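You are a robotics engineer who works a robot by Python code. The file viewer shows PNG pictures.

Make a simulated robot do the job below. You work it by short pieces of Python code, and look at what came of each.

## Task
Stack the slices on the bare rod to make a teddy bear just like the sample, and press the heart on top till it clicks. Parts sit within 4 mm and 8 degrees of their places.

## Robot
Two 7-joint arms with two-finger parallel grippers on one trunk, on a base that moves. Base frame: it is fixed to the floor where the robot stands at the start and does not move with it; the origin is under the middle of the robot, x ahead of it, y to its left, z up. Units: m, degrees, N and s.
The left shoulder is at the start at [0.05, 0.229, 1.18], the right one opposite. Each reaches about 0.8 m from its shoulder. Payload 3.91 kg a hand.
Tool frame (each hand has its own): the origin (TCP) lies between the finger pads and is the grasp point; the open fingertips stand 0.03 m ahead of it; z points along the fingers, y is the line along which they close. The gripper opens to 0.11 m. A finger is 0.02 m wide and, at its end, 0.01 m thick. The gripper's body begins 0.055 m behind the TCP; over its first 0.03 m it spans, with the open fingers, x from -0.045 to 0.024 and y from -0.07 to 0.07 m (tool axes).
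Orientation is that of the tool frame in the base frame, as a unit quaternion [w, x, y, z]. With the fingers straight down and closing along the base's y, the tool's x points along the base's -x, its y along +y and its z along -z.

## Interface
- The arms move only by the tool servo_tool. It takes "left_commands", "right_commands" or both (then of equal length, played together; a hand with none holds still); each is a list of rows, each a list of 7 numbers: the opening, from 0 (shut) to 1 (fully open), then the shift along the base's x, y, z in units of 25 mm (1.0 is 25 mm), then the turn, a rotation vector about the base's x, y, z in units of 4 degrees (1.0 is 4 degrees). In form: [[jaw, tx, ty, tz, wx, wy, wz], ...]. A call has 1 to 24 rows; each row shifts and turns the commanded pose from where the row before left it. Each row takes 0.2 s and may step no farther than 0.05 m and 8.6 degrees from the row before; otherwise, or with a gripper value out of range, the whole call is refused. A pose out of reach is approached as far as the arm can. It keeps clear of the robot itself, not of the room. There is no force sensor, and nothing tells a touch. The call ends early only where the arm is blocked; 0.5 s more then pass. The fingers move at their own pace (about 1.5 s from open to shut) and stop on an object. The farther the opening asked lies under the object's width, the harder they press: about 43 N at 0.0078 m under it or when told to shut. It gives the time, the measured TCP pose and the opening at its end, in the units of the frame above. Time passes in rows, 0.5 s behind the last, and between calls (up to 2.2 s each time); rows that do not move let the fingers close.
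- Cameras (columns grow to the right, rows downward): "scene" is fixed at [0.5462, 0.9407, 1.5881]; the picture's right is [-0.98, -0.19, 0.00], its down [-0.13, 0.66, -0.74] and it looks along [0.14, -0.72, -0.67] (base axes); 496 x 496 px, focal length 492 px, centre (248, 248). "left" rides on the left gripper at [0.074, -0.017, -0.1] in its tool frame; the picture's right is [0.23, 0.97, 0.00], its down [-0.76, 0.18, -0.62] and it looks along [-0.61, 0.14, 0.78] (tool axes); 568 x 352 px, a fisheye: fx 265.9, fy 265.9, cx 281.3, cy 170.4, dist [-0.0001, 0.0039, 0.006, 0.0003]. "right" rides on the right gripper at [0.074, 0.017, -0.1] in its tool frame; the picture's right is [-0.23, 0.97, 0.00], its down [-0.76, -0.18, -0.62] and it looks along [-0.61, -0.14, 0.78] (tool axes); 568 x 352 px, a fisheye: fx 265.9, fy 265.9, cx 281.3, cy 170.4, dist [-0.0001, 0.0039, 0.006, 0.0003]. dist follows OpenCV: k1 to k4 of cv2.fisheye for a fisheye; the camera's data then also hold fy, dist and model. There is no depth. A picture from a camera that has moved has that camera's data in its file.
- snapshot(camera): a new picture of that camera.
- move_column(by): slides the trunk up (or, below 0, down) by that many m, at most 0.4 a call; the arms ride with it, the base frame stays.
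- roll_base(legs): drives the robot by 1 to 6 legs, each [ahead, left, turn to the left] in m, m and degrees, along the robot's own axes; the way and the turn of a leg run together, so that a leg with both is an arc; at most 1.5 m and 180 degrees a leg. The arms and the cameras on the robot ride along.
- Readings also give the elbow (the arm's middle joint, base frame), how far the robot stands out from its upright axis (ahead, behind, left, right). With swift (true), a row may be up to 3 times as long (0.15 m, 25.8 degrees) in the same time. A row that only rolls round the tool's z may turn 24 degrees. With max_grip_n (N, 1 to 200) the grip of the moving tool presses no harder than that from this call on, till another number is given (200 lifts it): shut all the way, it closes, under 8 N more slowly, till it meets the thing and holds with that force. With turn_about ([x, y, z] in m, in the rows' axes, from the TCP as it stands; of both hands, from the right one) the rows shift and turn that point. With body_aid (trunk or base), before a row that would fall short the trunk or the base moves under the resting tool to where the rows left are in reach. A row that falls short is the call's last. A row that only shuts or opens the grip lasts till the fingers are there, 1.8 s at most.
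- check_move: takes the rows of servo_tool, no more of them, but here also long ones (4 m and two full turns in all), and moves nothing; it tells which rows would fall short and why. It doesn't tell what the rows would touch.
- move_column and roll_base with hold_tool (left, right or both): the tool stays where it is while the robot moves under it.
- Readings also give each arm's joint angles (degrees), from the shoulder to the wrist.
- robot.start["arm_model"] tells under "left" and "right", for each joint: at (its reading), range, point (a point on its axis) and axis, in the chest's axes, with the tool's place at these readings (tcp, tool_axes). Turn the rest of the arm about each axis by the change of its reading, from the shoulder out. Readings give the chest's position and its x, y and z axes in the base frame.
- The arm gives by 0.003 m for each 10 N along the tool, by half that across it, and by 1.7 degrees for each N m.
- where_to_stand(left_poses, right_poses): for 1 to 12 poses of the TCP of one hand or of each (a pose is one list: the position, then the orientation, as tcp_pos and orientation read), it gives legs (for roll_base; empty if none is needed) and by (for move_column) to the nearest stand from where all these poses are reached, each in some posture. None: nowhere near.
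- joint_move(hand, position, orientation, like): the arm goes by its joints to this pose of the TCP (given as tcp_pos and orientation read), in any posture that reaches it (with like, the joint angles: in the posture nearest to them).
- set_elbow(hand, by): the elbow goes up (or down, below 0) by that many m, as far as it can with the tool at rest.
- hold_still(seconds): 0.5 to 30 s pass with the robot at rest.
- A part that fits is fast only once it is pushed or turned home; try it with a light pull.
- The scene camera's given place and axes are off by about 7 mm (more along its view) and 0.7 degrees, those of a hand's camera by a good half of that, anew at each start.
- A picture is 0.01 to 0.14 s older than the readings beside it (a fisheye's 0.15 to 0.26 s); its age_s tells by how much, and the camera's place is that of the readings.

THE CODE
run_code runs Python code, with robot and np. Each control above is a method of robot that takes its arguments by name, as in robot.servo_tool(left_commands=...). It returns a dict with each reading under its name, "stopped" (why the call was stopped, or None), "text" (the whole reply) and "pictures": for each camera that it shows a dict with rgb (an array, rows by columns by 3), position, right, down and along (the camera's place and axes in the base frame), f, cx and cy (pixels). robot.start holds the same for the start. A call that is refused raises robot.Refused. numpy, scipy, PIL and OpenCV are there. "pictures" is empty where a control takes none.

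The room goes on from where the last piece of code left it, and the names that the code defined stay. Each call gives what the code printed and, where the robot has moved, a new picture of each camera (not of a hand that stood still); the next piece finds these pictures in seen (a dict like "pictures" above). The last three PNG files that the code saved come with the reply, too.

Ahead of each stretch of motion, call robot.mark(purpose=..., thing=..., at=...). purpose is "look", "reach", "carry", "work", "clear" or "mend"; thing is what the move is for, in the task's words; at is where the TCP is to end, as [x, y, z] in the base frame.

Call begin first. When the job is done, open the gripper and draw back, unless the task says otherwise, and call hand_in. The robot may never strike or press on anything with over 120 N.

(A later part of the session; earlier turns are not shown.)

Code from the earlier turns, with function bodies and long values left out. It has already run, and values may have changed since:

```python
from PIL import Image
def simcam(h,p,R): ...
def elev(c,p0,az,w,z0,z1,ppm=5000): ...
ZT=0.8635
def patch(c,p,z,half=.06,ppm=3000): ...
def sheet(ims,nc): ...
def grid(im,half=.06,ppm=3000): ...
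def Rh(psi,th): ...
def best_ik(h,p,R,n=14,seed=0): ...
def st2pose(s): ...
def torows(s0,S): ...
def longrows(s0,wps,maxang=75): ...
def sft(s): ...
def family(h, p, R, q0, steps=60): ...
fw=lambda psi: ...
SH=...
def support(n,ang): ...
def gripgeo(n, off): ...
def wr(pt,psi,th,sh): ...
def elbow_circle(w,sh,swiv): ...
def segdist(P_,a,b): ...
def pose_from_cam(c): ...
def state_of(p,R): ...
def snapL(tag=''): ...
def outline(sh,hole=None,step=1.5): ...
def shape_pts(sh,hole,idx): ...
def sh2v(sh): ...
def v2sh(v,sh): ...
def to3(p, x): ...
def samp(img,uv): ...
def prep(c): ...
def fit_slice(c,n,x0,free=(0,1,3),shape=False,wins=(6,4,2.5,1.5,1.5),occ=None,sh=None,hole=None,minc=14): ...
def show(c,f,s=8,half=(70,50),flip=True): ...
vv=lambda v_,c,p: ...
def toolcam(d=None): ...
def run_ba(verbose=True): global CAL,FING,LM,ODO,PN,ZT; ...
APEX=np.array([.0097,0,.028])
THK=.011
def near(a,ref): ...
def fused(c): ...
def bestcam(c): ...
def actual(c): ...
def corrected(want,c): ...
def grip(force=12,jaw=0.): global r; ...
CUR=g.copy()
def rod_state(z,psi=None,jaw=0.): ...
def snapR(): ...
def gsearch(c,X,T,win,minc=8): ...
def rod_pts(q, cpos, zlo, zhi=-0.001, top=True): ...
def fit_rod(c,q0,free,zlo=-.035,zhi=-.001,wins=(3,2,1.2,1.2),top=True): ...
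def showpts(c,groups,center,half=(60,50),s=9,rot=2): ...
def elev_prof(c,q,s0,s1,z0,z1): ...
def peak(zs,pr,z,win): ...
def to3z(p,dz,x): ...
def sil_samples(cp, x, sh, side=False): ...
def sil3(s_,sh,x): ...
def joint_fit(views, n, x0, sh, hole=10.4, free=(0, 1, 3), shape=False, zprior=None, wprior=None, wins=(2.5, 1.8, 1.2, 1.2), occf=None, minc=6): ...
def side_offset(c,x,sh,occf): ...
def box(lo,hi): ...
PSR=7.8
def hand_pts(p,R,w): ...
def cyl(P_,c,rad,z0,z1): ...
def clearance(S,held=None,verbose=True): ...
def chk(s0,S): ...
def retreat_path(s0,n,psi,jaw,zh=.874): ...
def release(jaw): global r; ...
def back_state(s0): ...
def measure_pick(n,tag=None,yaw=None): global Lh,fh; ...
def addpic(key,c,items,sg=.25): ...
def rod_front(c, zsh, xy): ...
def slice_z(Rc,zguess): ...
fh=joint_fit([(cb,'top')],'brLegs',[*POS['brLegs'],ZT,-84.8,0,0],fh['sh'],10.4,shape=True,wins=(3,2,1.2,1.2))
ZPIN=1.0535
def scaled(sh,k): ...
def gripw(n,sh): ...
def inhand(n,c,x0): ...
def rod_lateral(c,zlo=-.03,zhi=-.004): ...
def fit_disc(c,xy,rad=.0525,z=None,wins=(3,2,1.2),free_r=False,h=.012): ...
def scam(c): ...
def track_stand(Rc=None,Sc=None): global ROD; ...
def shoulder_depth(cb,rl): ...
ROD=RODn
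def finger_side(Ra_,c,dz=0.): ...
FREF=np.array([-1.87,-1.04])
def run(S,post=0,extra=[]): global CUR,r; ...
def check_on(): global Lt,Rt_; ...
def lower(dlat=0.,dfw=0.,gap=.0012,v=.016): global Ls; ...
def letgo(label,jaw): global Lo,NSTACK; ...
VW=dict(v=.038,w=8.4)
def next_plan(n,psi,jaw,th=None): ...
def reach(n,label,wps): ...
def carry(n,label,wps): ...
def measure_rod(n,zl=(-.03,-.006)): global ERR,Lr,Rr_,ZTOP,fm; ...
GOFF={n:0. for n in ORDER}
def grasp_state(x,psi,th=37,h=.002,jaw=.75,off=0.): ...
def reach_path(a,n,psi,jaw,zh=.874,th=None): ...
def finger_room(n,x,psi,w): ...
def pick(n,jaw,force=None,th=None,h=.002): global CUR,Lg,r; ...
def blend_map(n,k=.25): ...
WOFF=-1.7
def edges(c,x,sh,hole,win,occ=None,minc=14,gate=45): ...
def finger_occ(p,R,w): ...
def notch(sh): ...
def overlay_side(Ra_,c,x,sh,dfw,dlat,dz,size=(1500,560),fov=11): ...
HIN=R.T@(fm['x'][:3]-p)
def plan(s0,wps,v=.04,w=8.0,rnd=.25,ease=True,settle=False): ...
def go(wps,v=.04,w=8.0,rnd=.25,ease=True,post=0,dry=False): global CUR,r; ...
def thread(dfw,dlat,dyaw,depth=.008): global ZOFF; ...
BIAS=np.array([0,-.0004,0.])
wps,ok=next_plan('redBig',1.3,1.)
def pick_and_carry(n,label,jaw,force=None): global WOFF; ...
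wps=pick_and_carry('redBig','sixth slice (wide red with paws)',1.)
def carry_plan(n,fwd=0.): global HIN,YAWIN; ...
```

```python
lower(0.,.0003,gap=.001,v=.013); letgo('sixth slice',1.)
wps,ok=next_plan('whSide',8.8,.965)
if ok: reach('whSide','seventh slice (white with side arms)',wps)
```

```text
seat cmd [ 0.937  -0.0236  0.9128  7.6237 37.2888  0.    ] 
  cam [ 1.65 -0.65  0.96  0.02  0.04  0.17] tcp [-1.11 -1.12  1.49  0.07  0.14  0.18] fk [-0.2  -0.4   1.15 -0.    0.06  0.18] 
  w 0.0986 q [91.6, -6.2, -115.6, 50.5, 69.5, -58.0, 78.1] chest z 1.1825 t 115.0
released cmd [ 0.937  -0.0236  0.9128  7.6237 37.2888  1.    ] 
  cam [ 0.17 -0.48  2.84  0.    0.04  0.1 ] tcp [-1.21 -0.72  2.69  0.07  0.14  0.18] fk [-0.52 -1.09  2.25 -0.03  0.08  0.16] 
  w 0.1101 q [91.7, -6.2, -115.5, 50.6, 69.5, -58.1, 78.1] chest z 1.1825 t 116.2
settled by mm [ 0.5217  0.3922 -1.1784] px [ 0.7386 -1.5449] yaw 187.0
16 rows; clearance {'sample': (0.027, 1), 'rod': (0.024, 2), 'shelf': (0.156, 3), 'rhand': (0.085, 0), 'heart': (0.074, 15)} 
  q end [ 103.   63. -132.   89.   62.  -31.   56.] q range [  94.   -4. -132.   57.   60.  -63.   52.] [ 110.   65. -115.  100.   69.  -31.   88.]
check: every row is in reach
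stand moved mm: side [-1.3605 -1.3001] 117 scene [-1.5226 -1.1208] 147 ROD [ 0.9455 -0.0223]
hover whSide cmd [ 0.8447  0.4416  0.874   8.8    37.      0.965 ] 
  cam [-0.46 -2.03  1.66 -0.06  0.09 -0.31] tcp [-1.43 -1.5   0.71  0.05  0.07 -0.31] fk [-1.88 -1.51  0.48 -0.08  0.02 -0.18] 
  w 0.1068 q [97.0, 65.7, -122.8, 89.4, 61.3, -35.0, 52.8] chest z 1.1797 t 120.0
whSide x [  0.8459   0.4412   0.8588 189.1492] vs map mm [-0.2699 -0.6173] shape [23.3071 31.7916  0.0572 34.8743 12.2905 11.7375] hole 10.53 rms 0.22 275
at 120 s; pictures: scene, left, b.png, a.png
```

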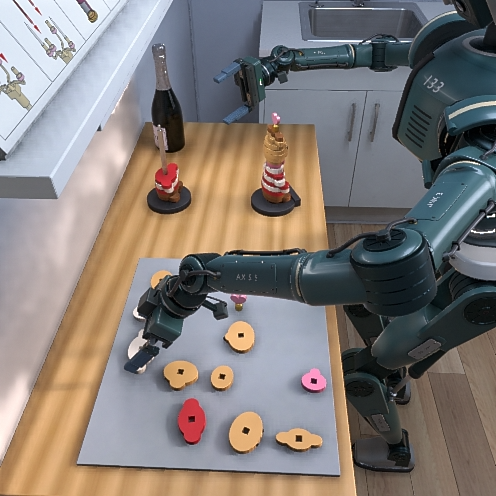

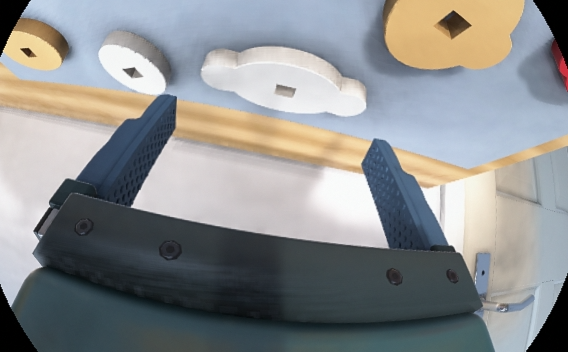

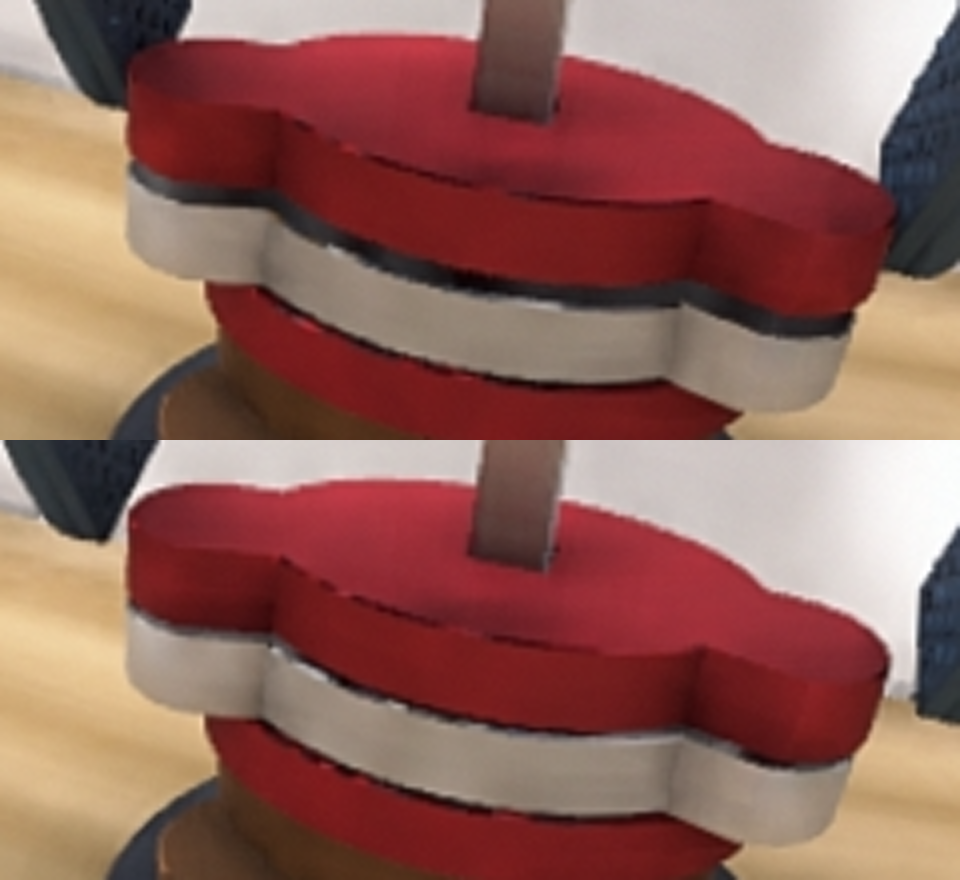

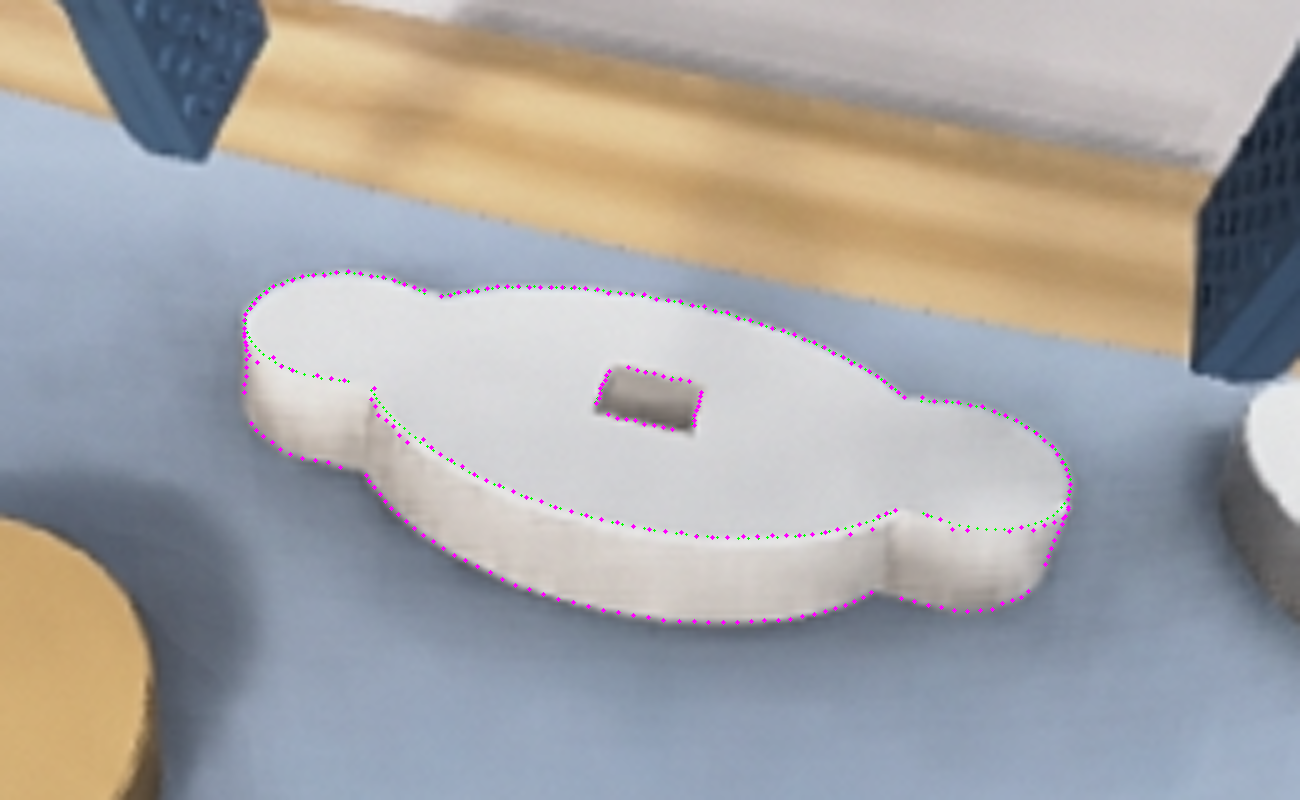

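```python
def auto_thread():
    if ERR['res']<2.3 and abs(ERR['fw'])<.003 and abs(ERR['lat'])<.003 and abs(ERR['yaw'])<2.5 and ERR['pr']<2:
        import shutil; shutil.copy('a.png','c.png'); thread(ERR['fw'],ERR['lat'],ERR['yaw'])
    else: print('NOT THREADED')
def full_A(n,label,jaw,force=None):
    global ERR
    ERR=None; pick_and_carry(n,label,jaw,force)
    if ERR is not None: auto_thread()
full_A('whSide','seventh slice (white with side arms)',.965,14)
```

```text
room {'whSide': 6.5, 'whOval': 5.5}
grip whSide cmd [ 0.8457  0.4427  0.8493  9.1888 36.9421  0.    ] 
  cam [ 0.24 -1.92  1.86  0.14  0.14 -0.18] tcp [-1.54 -2.39  2.09 -0.05  0.13 -0.16] fk [-1.26 -2.32  1.8   0.12  0.19 -0.17] 
  w 0.0929 q [93.2, 63.7, -123.2, 86.8, 57.7, -31.9, 57.2] chest z 1.1829 t 122.7
grip width 0.0929 fitted 93.22349614590621
in hand: scale 0.9714 hole from apex fwd,left,up mm [2.2551 0.2277 8.962 ] yaw -0.23 rms 0.31
16 rows; clearance {'sample': (0.091, 15), 'rod': (0.024, 13), 'shelf': (0.044, 13), 'rhand': (0.099, 15), 'heart': (0.072, 0), 'held-rod': (0.021, 13), 'held-heart': (0.139, 3)} 
  q end [ 104.   -5. -106.   50.   78.  -69.   67.] q range [  96.   -5. -123.   50.   61.  -70.   50.] [ 108.   66. -106.   96.   78.  -34.   73.]
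check: every row is in reach
over rod whSide cmd [ 0.9433 -0.0224  1.0645  7.8271 37.0966  0.    ] 
  cam [-0.86 -2.77  2.25  0.13  0.1  -0.06] tcp [-0.43 -1.91  0.23  0.15  0.32 -0.04] fk [-0.06 -2.59  0.92  0.15  0.14 -0.05] 
  w 0.0928 q [103.5, -4.7, -103.9, 49.6, 76.1, -70.5, 66.9] chest z 1.1833 t 126.6
OFFSET mm: depth -0.43 lateral -0.59 yaw -0.34 | t,df,dz [ 0.23  0.25 -0.51] resid [ 0.3  0.3 -0.1  0.3  0.3 -0.6] size only -0.90 pitch,roll [-0.1 -0.2]
top z: side 1.0742 size 1.0749 thk 0.0123 rod off track -0.31 rod seen -1.46 side 9.57 rms 0.27 hole 10.57
on rod cmd [ 0.9436 -0.0218  1.0338  8.1673 37.0966  0.    ] 
  cam [ 0.73 -1.75  3.41 -0.26  0.3  -0.01] tcp [-0.07 -2.15  2.14 -0.3   0.32 -0.  ] fk [-0.63 -0.33  3.7  -0.23  0.39 -0.09] 
  w 0.0928 q [102.2, -4.5, -107.5, 51.0, 76.2, -67.3, 69.5] chest z 1.1825 t 128.4
slip in hand px [-0.0818 -0.0457] pitch,roll [ 0.4 -0.2] | hole-rod lateral -0.29 | rod pushed in side view 0.33 rod seen -0.07 finger [0.4408 0.5887]
at 128 s; pictures: scene, left, b.png, c.png, a.png
```

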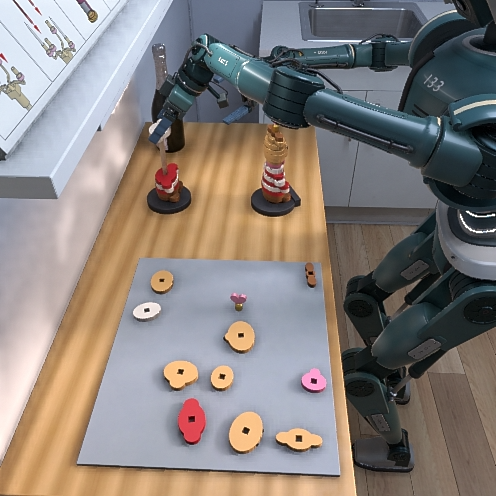

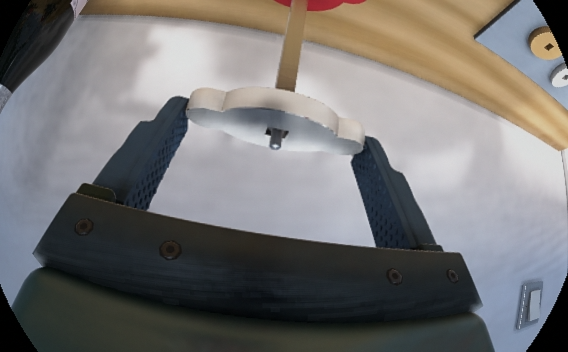

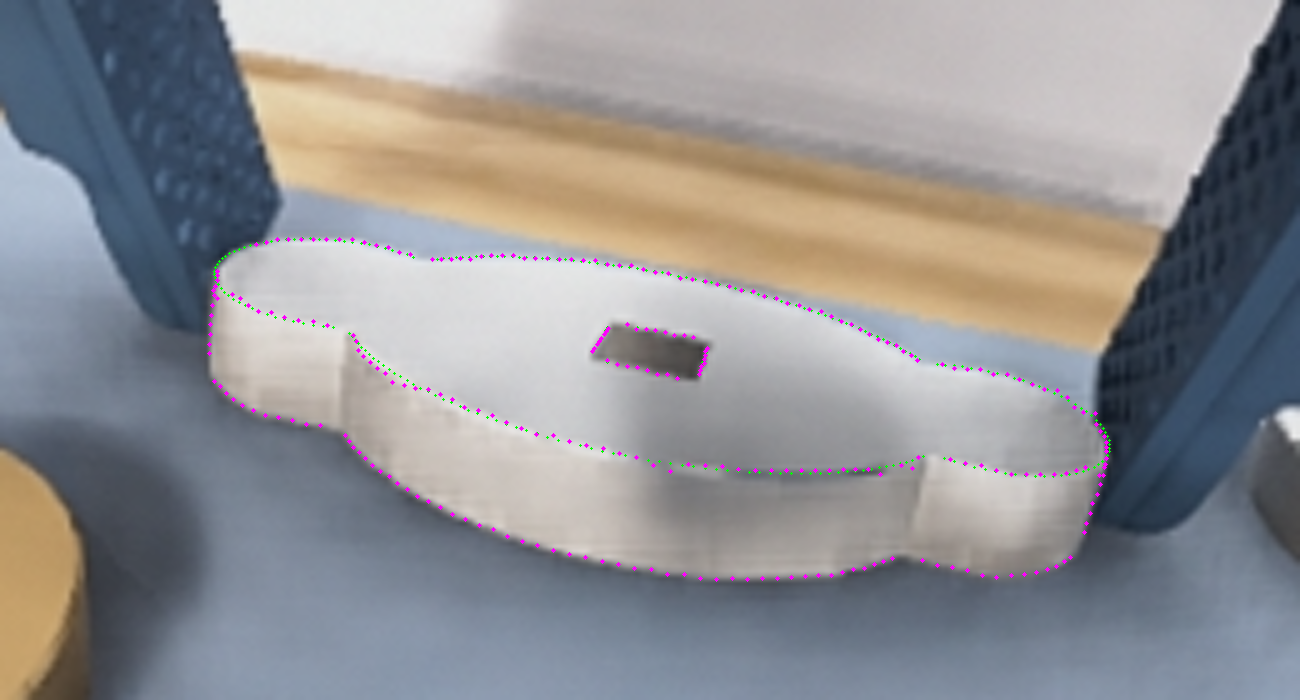

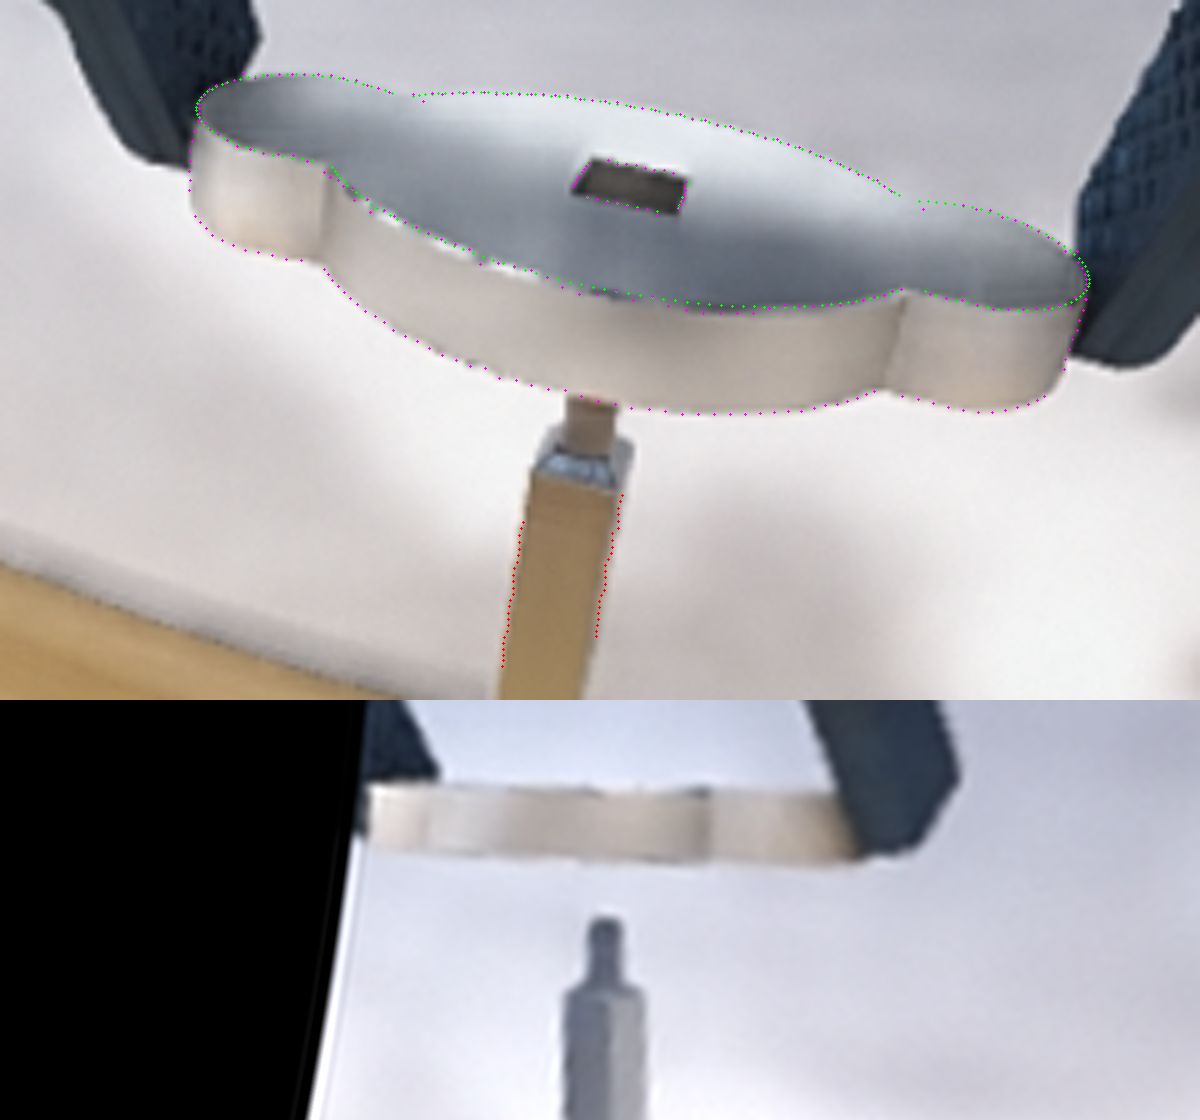

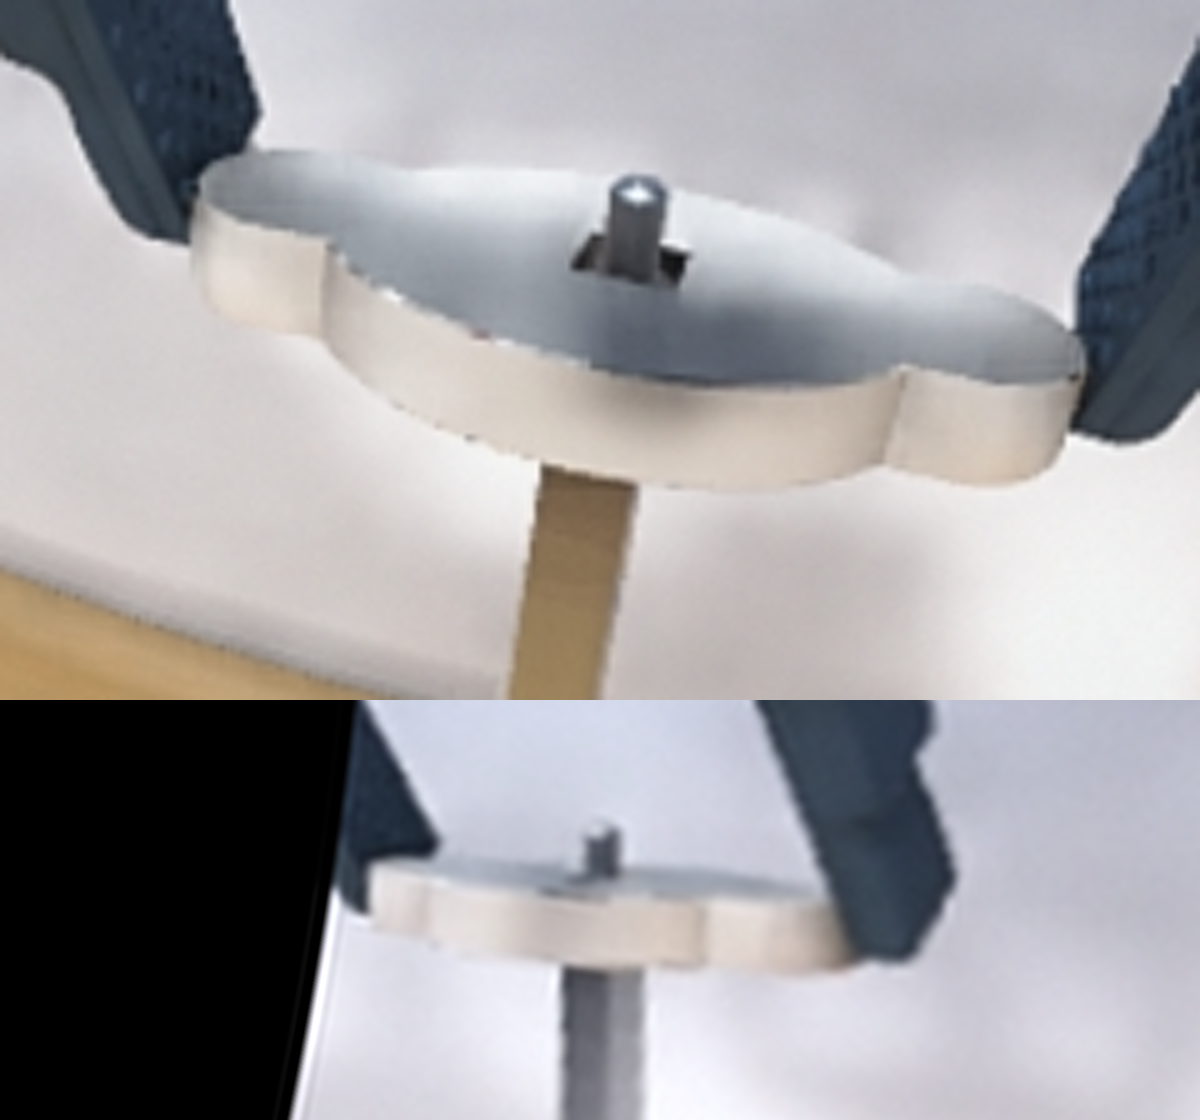

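```python
import inspect
lower(0.,.0004,gap=.001,v=.013); letgo('seventh slice',1.)
wps,ok=next_plan('redSide',17.7,.85); print(ok)
if ok: reach('redSide','eighth slice (red with side arms)',wps)
```

```text
seat cmd [ 0.944  -0.0217  0.9238  8.1673 37.0966  0.    ] 
  cam [-0.93 -0.75  3.07 -0.24 -0.12 -0.04] tcp [-0.94 -3.28  0.79 -0.44 -0.05 -0.05] fk [-1.47 -1.41  0.69 -0.29 -0.13 -0.  ] 
  w 0.0928 q [91.6, -6.2, -112.7, 48.6, 69.6, -59.5, 75.2] chest z 1.18 t 130.8
released cmd [ 0.944  -0.0217  0.9238  8.1673 37.0966  1.    ] 
  cam [-0.6  -0.87  3.35 -0.26 -0.12 -0.1 ] tcp [-3.44 -1.78  2.89 -0.44 -0.05 -0.05] fk [-1.81 -2.13  1.81 -0.25 -0.12 -0.08] 
  w 0.1099 q [91.7, -6.2, -112.6, 48.7, 69.6, -59.6, 75.3] chest z 1.18 t 131.4
settled by mm [ 0.9387  0.852  -2.0549] px [ 1.625  -2.6438] yaw 188.1
20 rows; clearance {'sample': (0.034, 1), 'rod': (0.015, 2), 'shelf': (0.145, 3), 'rhand': (0.088, 0), 'heart': (0.103, 13)} 
  q end [ 114.   94. -136.  100.   59.  -37.   42.] q range [  94.   -4. -136.   54.   54.  -65.   37.] [ 118.   97. -112.  114.   70.  -37.   88.]
check: every row is in reach
True
stand moved mm: side [-2.1277 -1.0692] 117 scene [-2.1749 -1.1563] 148 ROD [ 0.9447 -0.0222]
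hover redSide cmd [ 0.7167  0.5576  0.874  17.7    37.      0.85  ] 
  cam [ 1.5  -2.25  1.24  0.2  -0.09 -0.03] tcp [-0.31 -2.83  2.59  0.13 -0.06 -0.01] fk [-0.74 -3.13  2.64  0.16 -0.09 -0.12] 
  w 0.0951 q [102.2, 93.1, -125.1, 100.6, 58.3, -36.7, 43.7] chest z 1.1839 t 136.5
redSide x [  0.7209   0.5586   0.8588 197.8116] vs map mm [2.8153 0.4969] shape [21.6896 27.81    0.041  25.6056 12.7835 12.8133] hole 10.85 rms 0.24 227
at 136 s; pictures: scene, left, b.png, a.png
```

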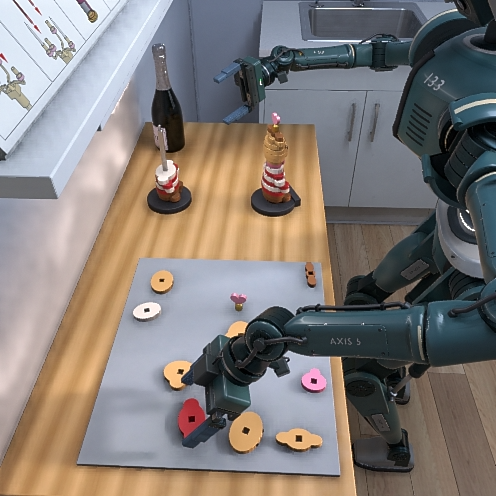

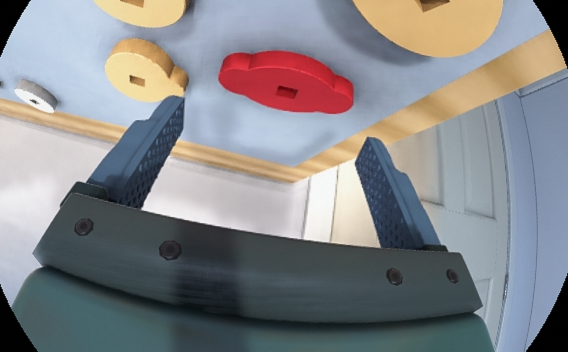

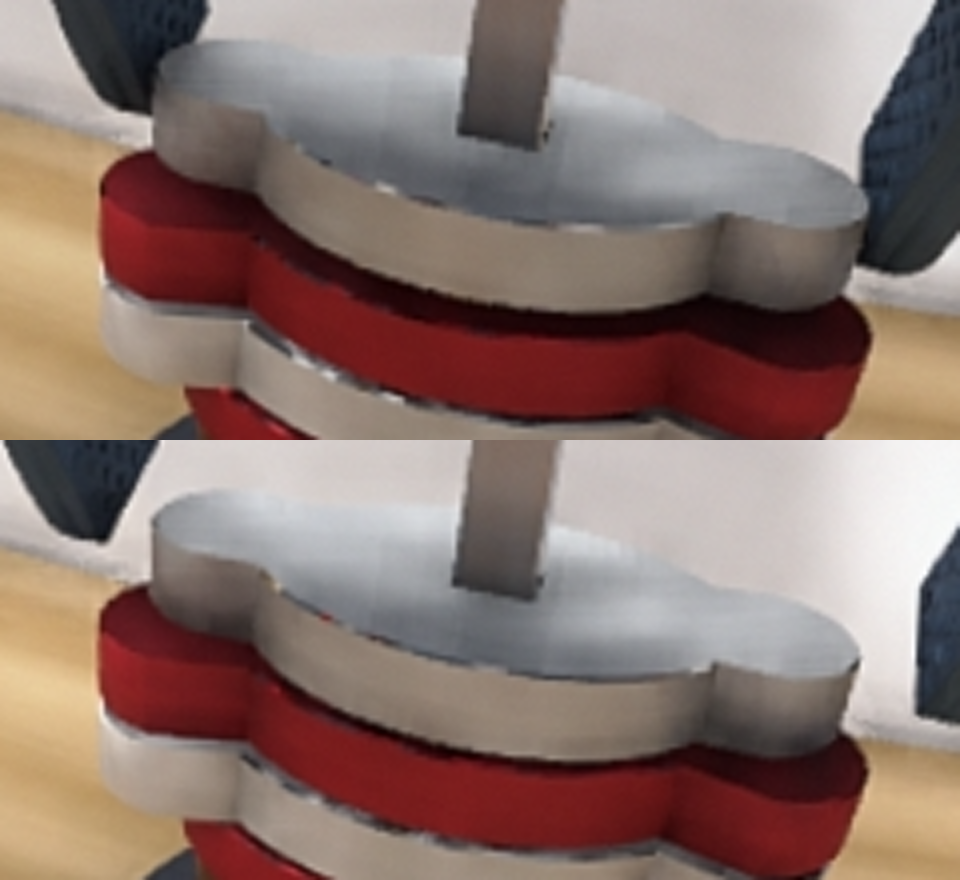

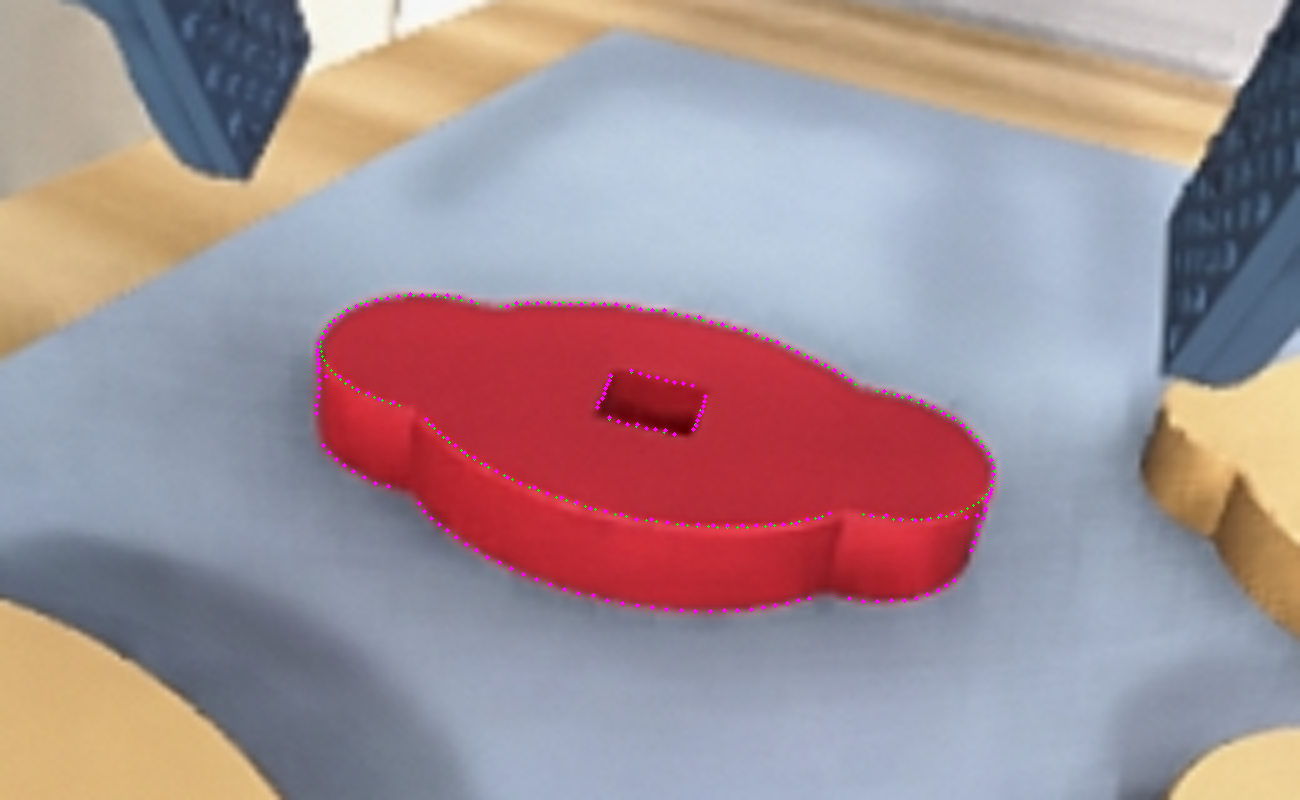

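```python
print(finger_room('redSide',fh['x'],17.8,.85*.11))
full_A('redSide','eighth slice (red with side arms)',.85)
```

```text
{'redSide': 8.8, 'muzzle': 4.1}
room {'redSide': 8.3, 'muzzle': 4.4}
grip redSide cmd [ 0.7185  0.5606  0.8483 17.6422 37.0824  0.    ] 
  cam [ 0.26 -2.43  1.06  0.19 -0.18 -0.18] tcp [-0.86 -2.01  2.28  0.19 -0.14 -0.01] fk [-1.34 -2.19  2.    0.2  -0.23 -0.08] 
  w 0.0751 q [98.9, 90.2, -127.5, 97.4, 55.6, -31.3, 48.0] chest z 1.1839 t 139.3
grip width 0.0751 fitted 76.83780795503043
in hand: scale 0.9859 hole from apex fwd,left,up mm [1.1182 0.323  9.5128] yaw -0.11 rms 0.25
20 rows; clearance {'sample': (0.091, 18), 'rod': (0.026, 17), 'shelf': (0.046, 17), 'rhand': (0.1, 19), 'heart': (0.12, 5), 'held-rod': (0.019, 18), 'held-heart': (0.105, 6)} 
  q end [ 103.   -4. -103.   49.   75.  -71.   66.] q range [ 101.   -4. -126.   49.   56.  -73.   39.] [ 108.   94. -103.  113.   75.  -34.   79.]
check: every row is in reach
over rod redSide cmd [ 0.9437 -0.0223  1.064   7.7142 36.8908  0.    ] 
  cam [ 0.27 -2.38  4.25 -0.33  0.08  0.15] tcp [-1.2  -1.94  3.4  -0.32  0.02  0.07] fk [-0.59 -1.37  3.21 -0.24  0.05  0.24] 
  w 0.0751 q [101.4, -4.5, -98.9, 48.7, 71.9, -72.8, 64.8] chest z 1.1829 t 143.8
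OFFSET mm: depth -2.52 lateral -0.16 yaw -0.97 | t,df,dz [-0.38 -1.03 -1.07] resid [ 0.1 -0.5 -0.9  2.4 -1.1 -1.3 -1.2] size only -1.11 pitch,roll [ 0.3 -0.4]
top z: side 1.0765 size 1.0774 thk 0.0117 rod off track -0.04 rod seen -1.37 side 9.75 rms 0.26 hole 10.6
NOT THREADED
at 144 s; pictures: scene, left, b.png, a.png
```

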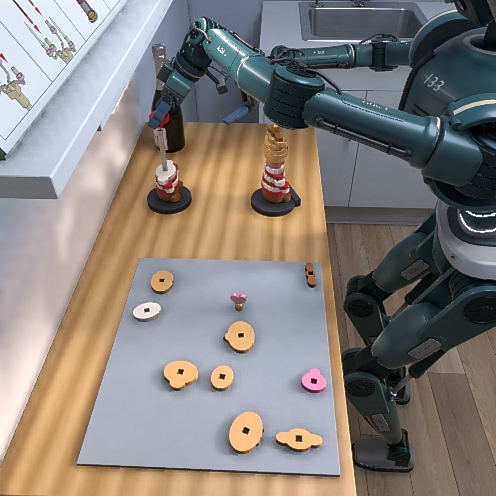

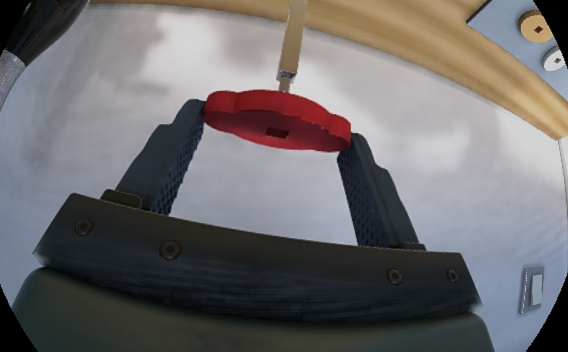

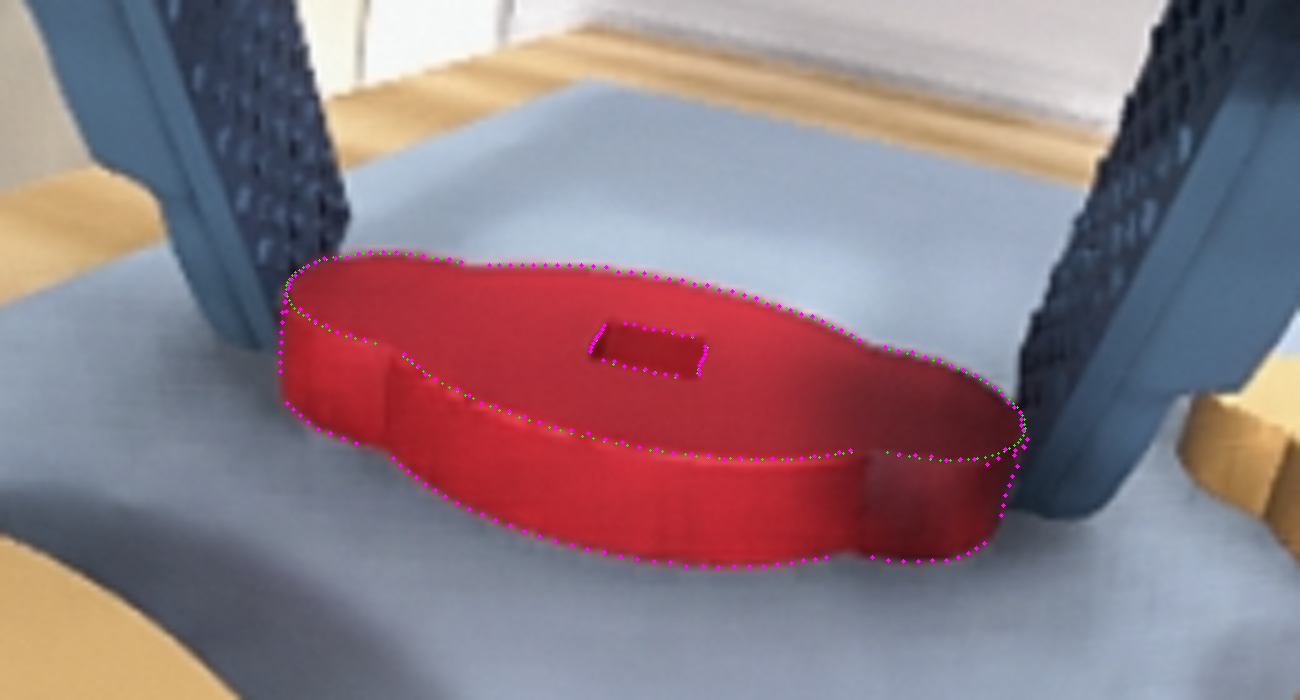

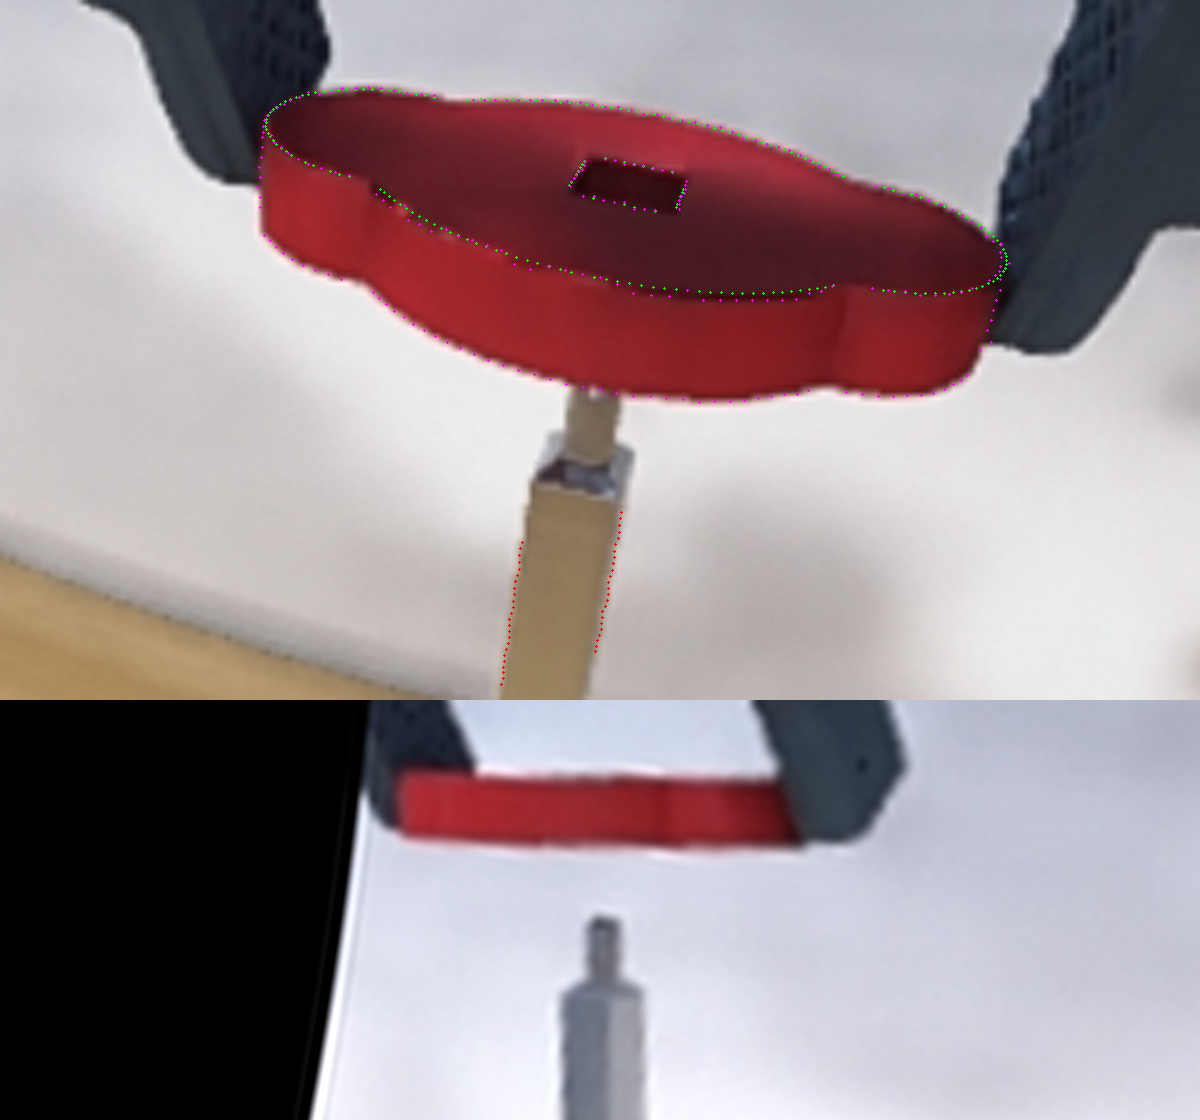

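```python
print(FREF,BIAS)
for i in range(3): measure_rod('redSide')
```

```text
[-1.87 -1.04] [ 0.     -0.0004  0.    ]
over rod redSide cmd [ 0.9437 -0.0223  1.064   7.7142 36.8908  0.    ] 
  cam [ 0.27 -2.38  4.25 -0.33  0.08  0.15] tcp [-1.2  -1.94  3.4  -0.32  0.02  0.07] fk [-0.59 -1.37  3.21 -0.24  0.05  0.24] 
  w 0.0751 q [101.4, -4.5, -98.9, 48.7, 71.9, -72.8, 64.8] chest z 1.1829 t 143.8
OFFSET mm: depth -2.60 lateral -0.21 yaw -0.93 | t,df,dz [-0.37 -1.03 -1.1 ] resid [ 0.2 -0.5 -0.9  2.4 -1.1 -1.4 -1.4] size only -1.21 pitch,roll [ 0.2 -0.5]
top z: side 1.0765 size 1.0775 thk 0.0117 rod off track -0.05 rod seen -1.37 side 9.74 rms 0.24 hole 10.59
over rod redSide cmd [ 0.9437 -0.0223  1.064   7.7142 36.8908  0.    ] 
  cam [ 0.27 -2.38  4.25 -0.33  0.08  0.15] tcp [-1.2  -1.94  3.4  -0.32  0.02  0.07] fk [-0.59 -1.37  3.21 -0.24  0.05  0.24] 
  w 0.0751 q [101.4, -4.5, -98.9, 48.7, 71.9, -72.8, 64.8] chest z 1.1829 t 143.8
OFFSET mm: depth -2.58 lateral -0.19 yaw -0.93 | t,df,dz [-0.37 -1.04 -1.08] resid [ 0.2 -0.5 -0.9  2.4 -1.2 -1.4 -1.4] size only -1.17 pitch,roll [ 0.3 -0.5]
top z: side 1.0765 size 1.0775 thk 0.0117 rod off track -0.05 rod seen -1.36 side 9.74 rms 0.26 hole 10.6
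over rod redSide cmd [ 0.9437 -0.0223  1.064   7.7142 36.8908  0.    ] 
  cam [ 0.27 -2.38  4.25 -0.33  0.08  0.15] tcp [-1.2  -1.94  3.4  -0.32  0.02  0.07] fk [-0.59 -1.37  3.21 -0.24  0.05  0.24] 
  w 0.0751 q [101.4, -4.5, -98.9, 48.7, 71.9, -72.8, 64.8] chest z 1.1829 t 143.8
OFFSET mm: depth -2.57 lateral -0.20 yaw -0.94 | t,df,dz [-0.38 -1.05 -1.07] resid [ 0.2 -0.5 -0.9  2.4 -1.2 -1.3 -1.4] size only -1.14 pitch,roll [ 0.3 -0.4]
top z: side 1.0765 size 1.0775 thk 0.0117 rod off track -0.04 rod seen -1.37 side 9.74 rms 0.25 hole 10.59
at 144 s; pictures: a.png
```

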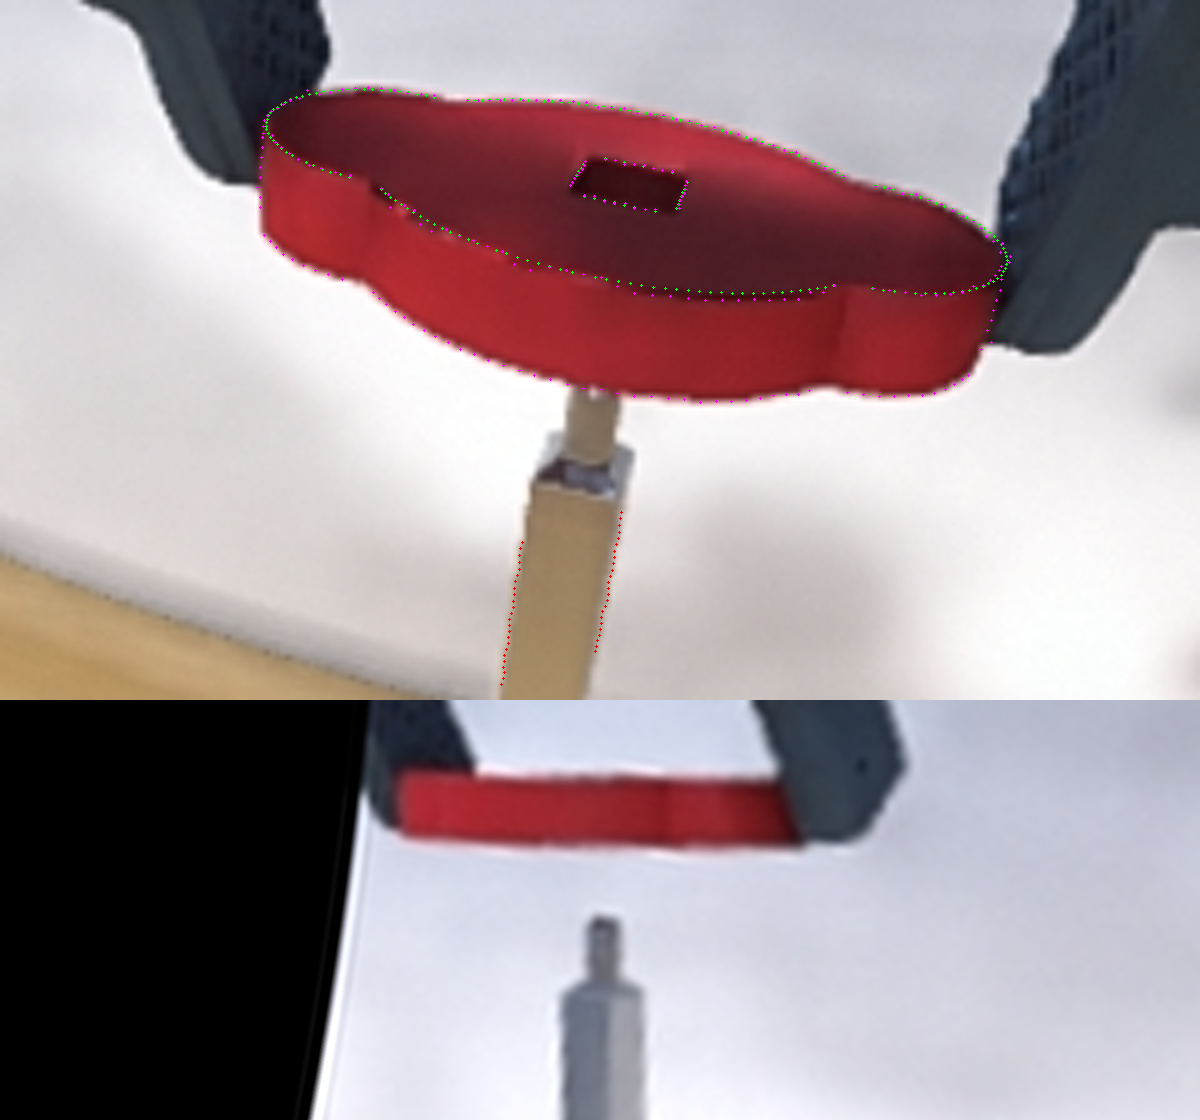

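```python
thread(-.0023,ERR['lat'],ERR['yaw'])
```

```text
on rod cmd [ 0.9459 -0.0218  1.031   8.6494 36.8908  0.    ] 
  cam [ 0.28 -0.72  1.99 -0.17  0.13  0.32] tcp [-1.86 -0.42  1.4  -0.13  0.07  0.18] fk [-1.3  -0.58  3.15 -0.1   0.11  0.28] 
  w 0.0751 q [98.7, -4.8, -101.5, 48.9, 70.5, -70.4, 67.9] chest z 1.1841 t 145.8
slip in hand px [-0.0002 -0.0422] pitch,roll [ 0.2 -0.5] | hole-rod lateral -0.25 | rod pushed in side view -0.06 rod seen 0.33 finger [-0.2015 -0.2535]
at 146 s; pictures: scene, left, a.png
```

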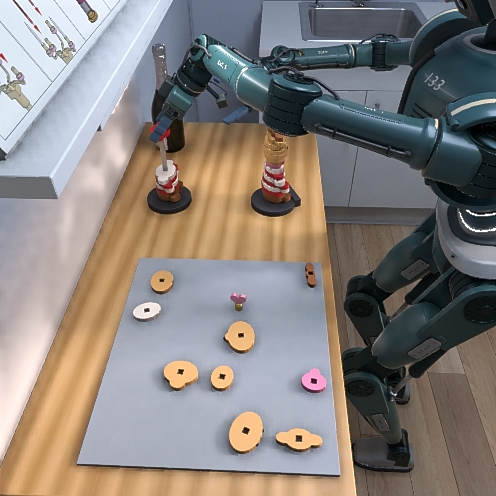

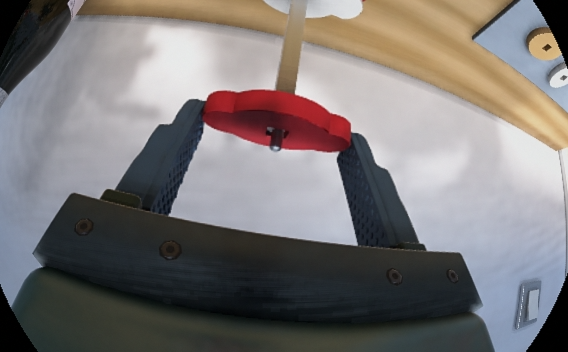

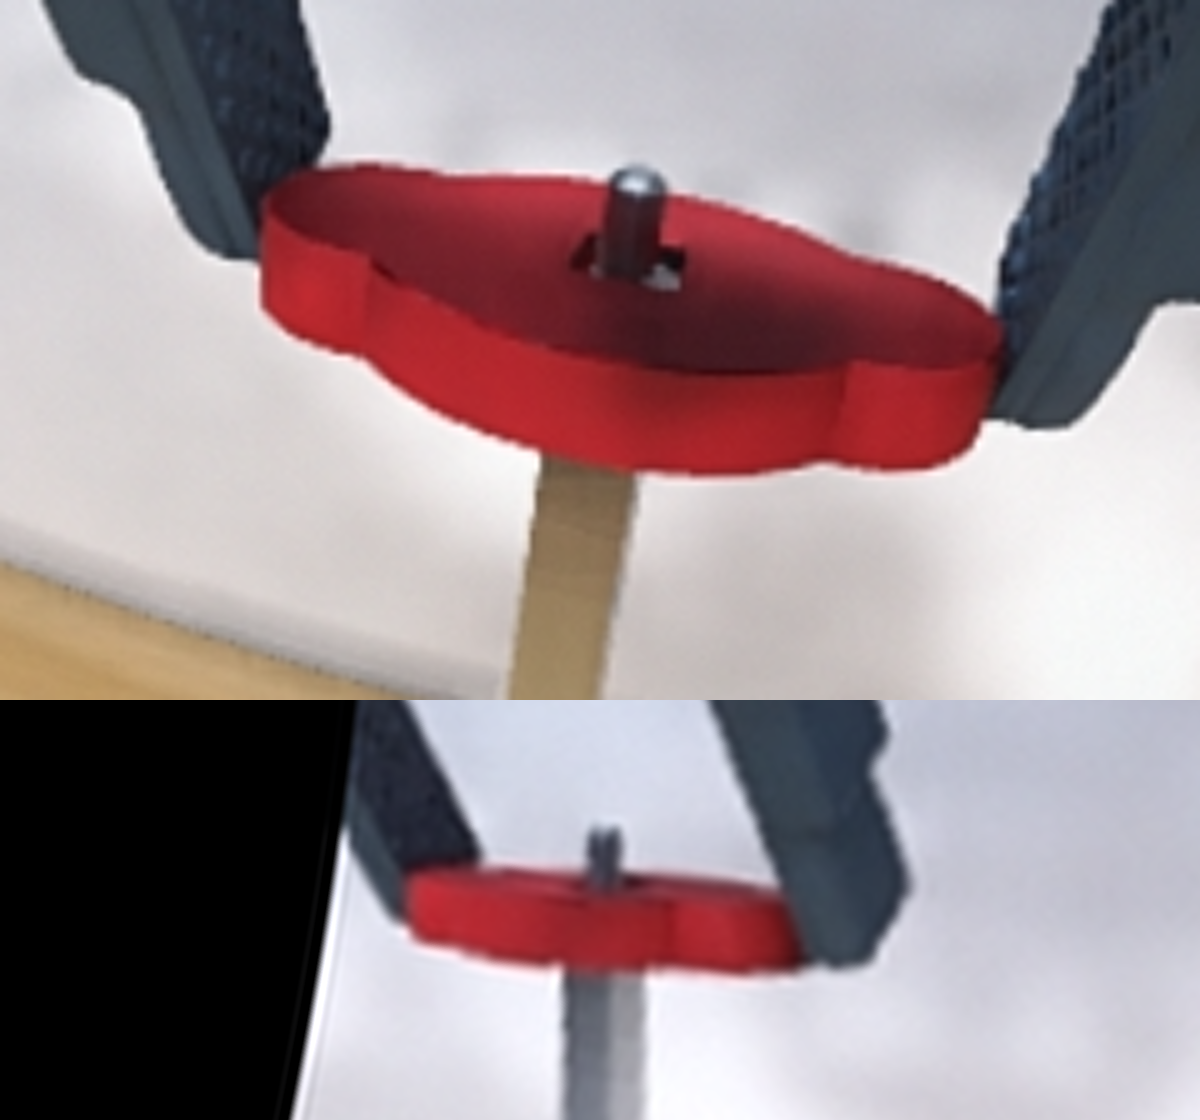

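```python
lower(0.,.0003,gap=.0005,v=.013); letgo('eighth slice',.87)
wps,ok=next_plan('whOval',-60.3,.64); print(ok)
if ok: reach('whOval','ninth slice (white oval)',wps)
```

```text
seat cmd [ 0.9462 -0.0217  0.9315  8.6494 36.8908  0.    ] 
  cam [-1.11 -1.37  3.98 -0.31  0.14  0.21] tcp [-1.86 -0.65  3.1  -0.34  0.07  0.25] fk [-2.67 -0.67  2.6  -0.19  0.12  0.27] 
  w 0.0751 q [89.7, -5.8, -106.8, 47.7, 64.9, -62.8, 73.5] chest z 1.1826 t 147.9
released cmd [ 0.9462 -0.0217  0.9315  8.6494 36.8908  0.87  ] 
  cam [-1.16 -1.5   3.91 -0.34  0.16  0.15] tcp [-1.91 -0.65  3.02 -0.24  0.18  0.2 ] fk [-2.9  -1.08  2.32 -0.26  0.09  0.15] 
  w 0.0961 q [89.7, -5.7, -106.8, 47.9, 64.9, -62.7, 73.6] chest z 1.1826 t 148.7
settled by mm [ 0.3746  0.3599 -0.2231] px [0.5087 0.0168] yaw 188.1
14 rows; clearance {'sample': (0.036, 1), 'rod': (0.015, 0), 'shelf': (0.136, 4), 'rhand': (0.088, 0), 'heart': (0.107, 13)} 
  q end [ 77.  53. -94.  58. 128. -57. -71.] q range [  77.   -4. -108.   53.   65.  -68.  -71.] [100.  57. -94.  93. 128. -41.  78.]
check: every row is in reach
True
stand moved mm: side [-2.1276 -1.4352] 118 scene [-2.1832 -1.3594] 147 ROD [ 0.9447 -0.0225]
hover whOval cmd [  0.8676   0.354    0.874  -60.3     37.       0.64  ] 
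  cam [-1.21 -1.86  2.89  0.08 -0.02 -0.02] tcp [-1.95 -3.27  1.69  0.03 -0.05  0.01] fk [-2.37 -0.57  1.05  0.05 -0.15  0.03] 
  w 0.0721 q [77.1, 53.6, -93.5, 58.8, 126.6, -56.6, -70.5] chest z 1.1828 t 152.3
whOval x [  0.8692   0.3508   0.8588 118.9412] vs map mm [ 0.925  -1.8862] shape [20.11  27.083] hole 10.61 rms 0.3 192
at 152 s; pictures: scene, left, b.png, a.png
```

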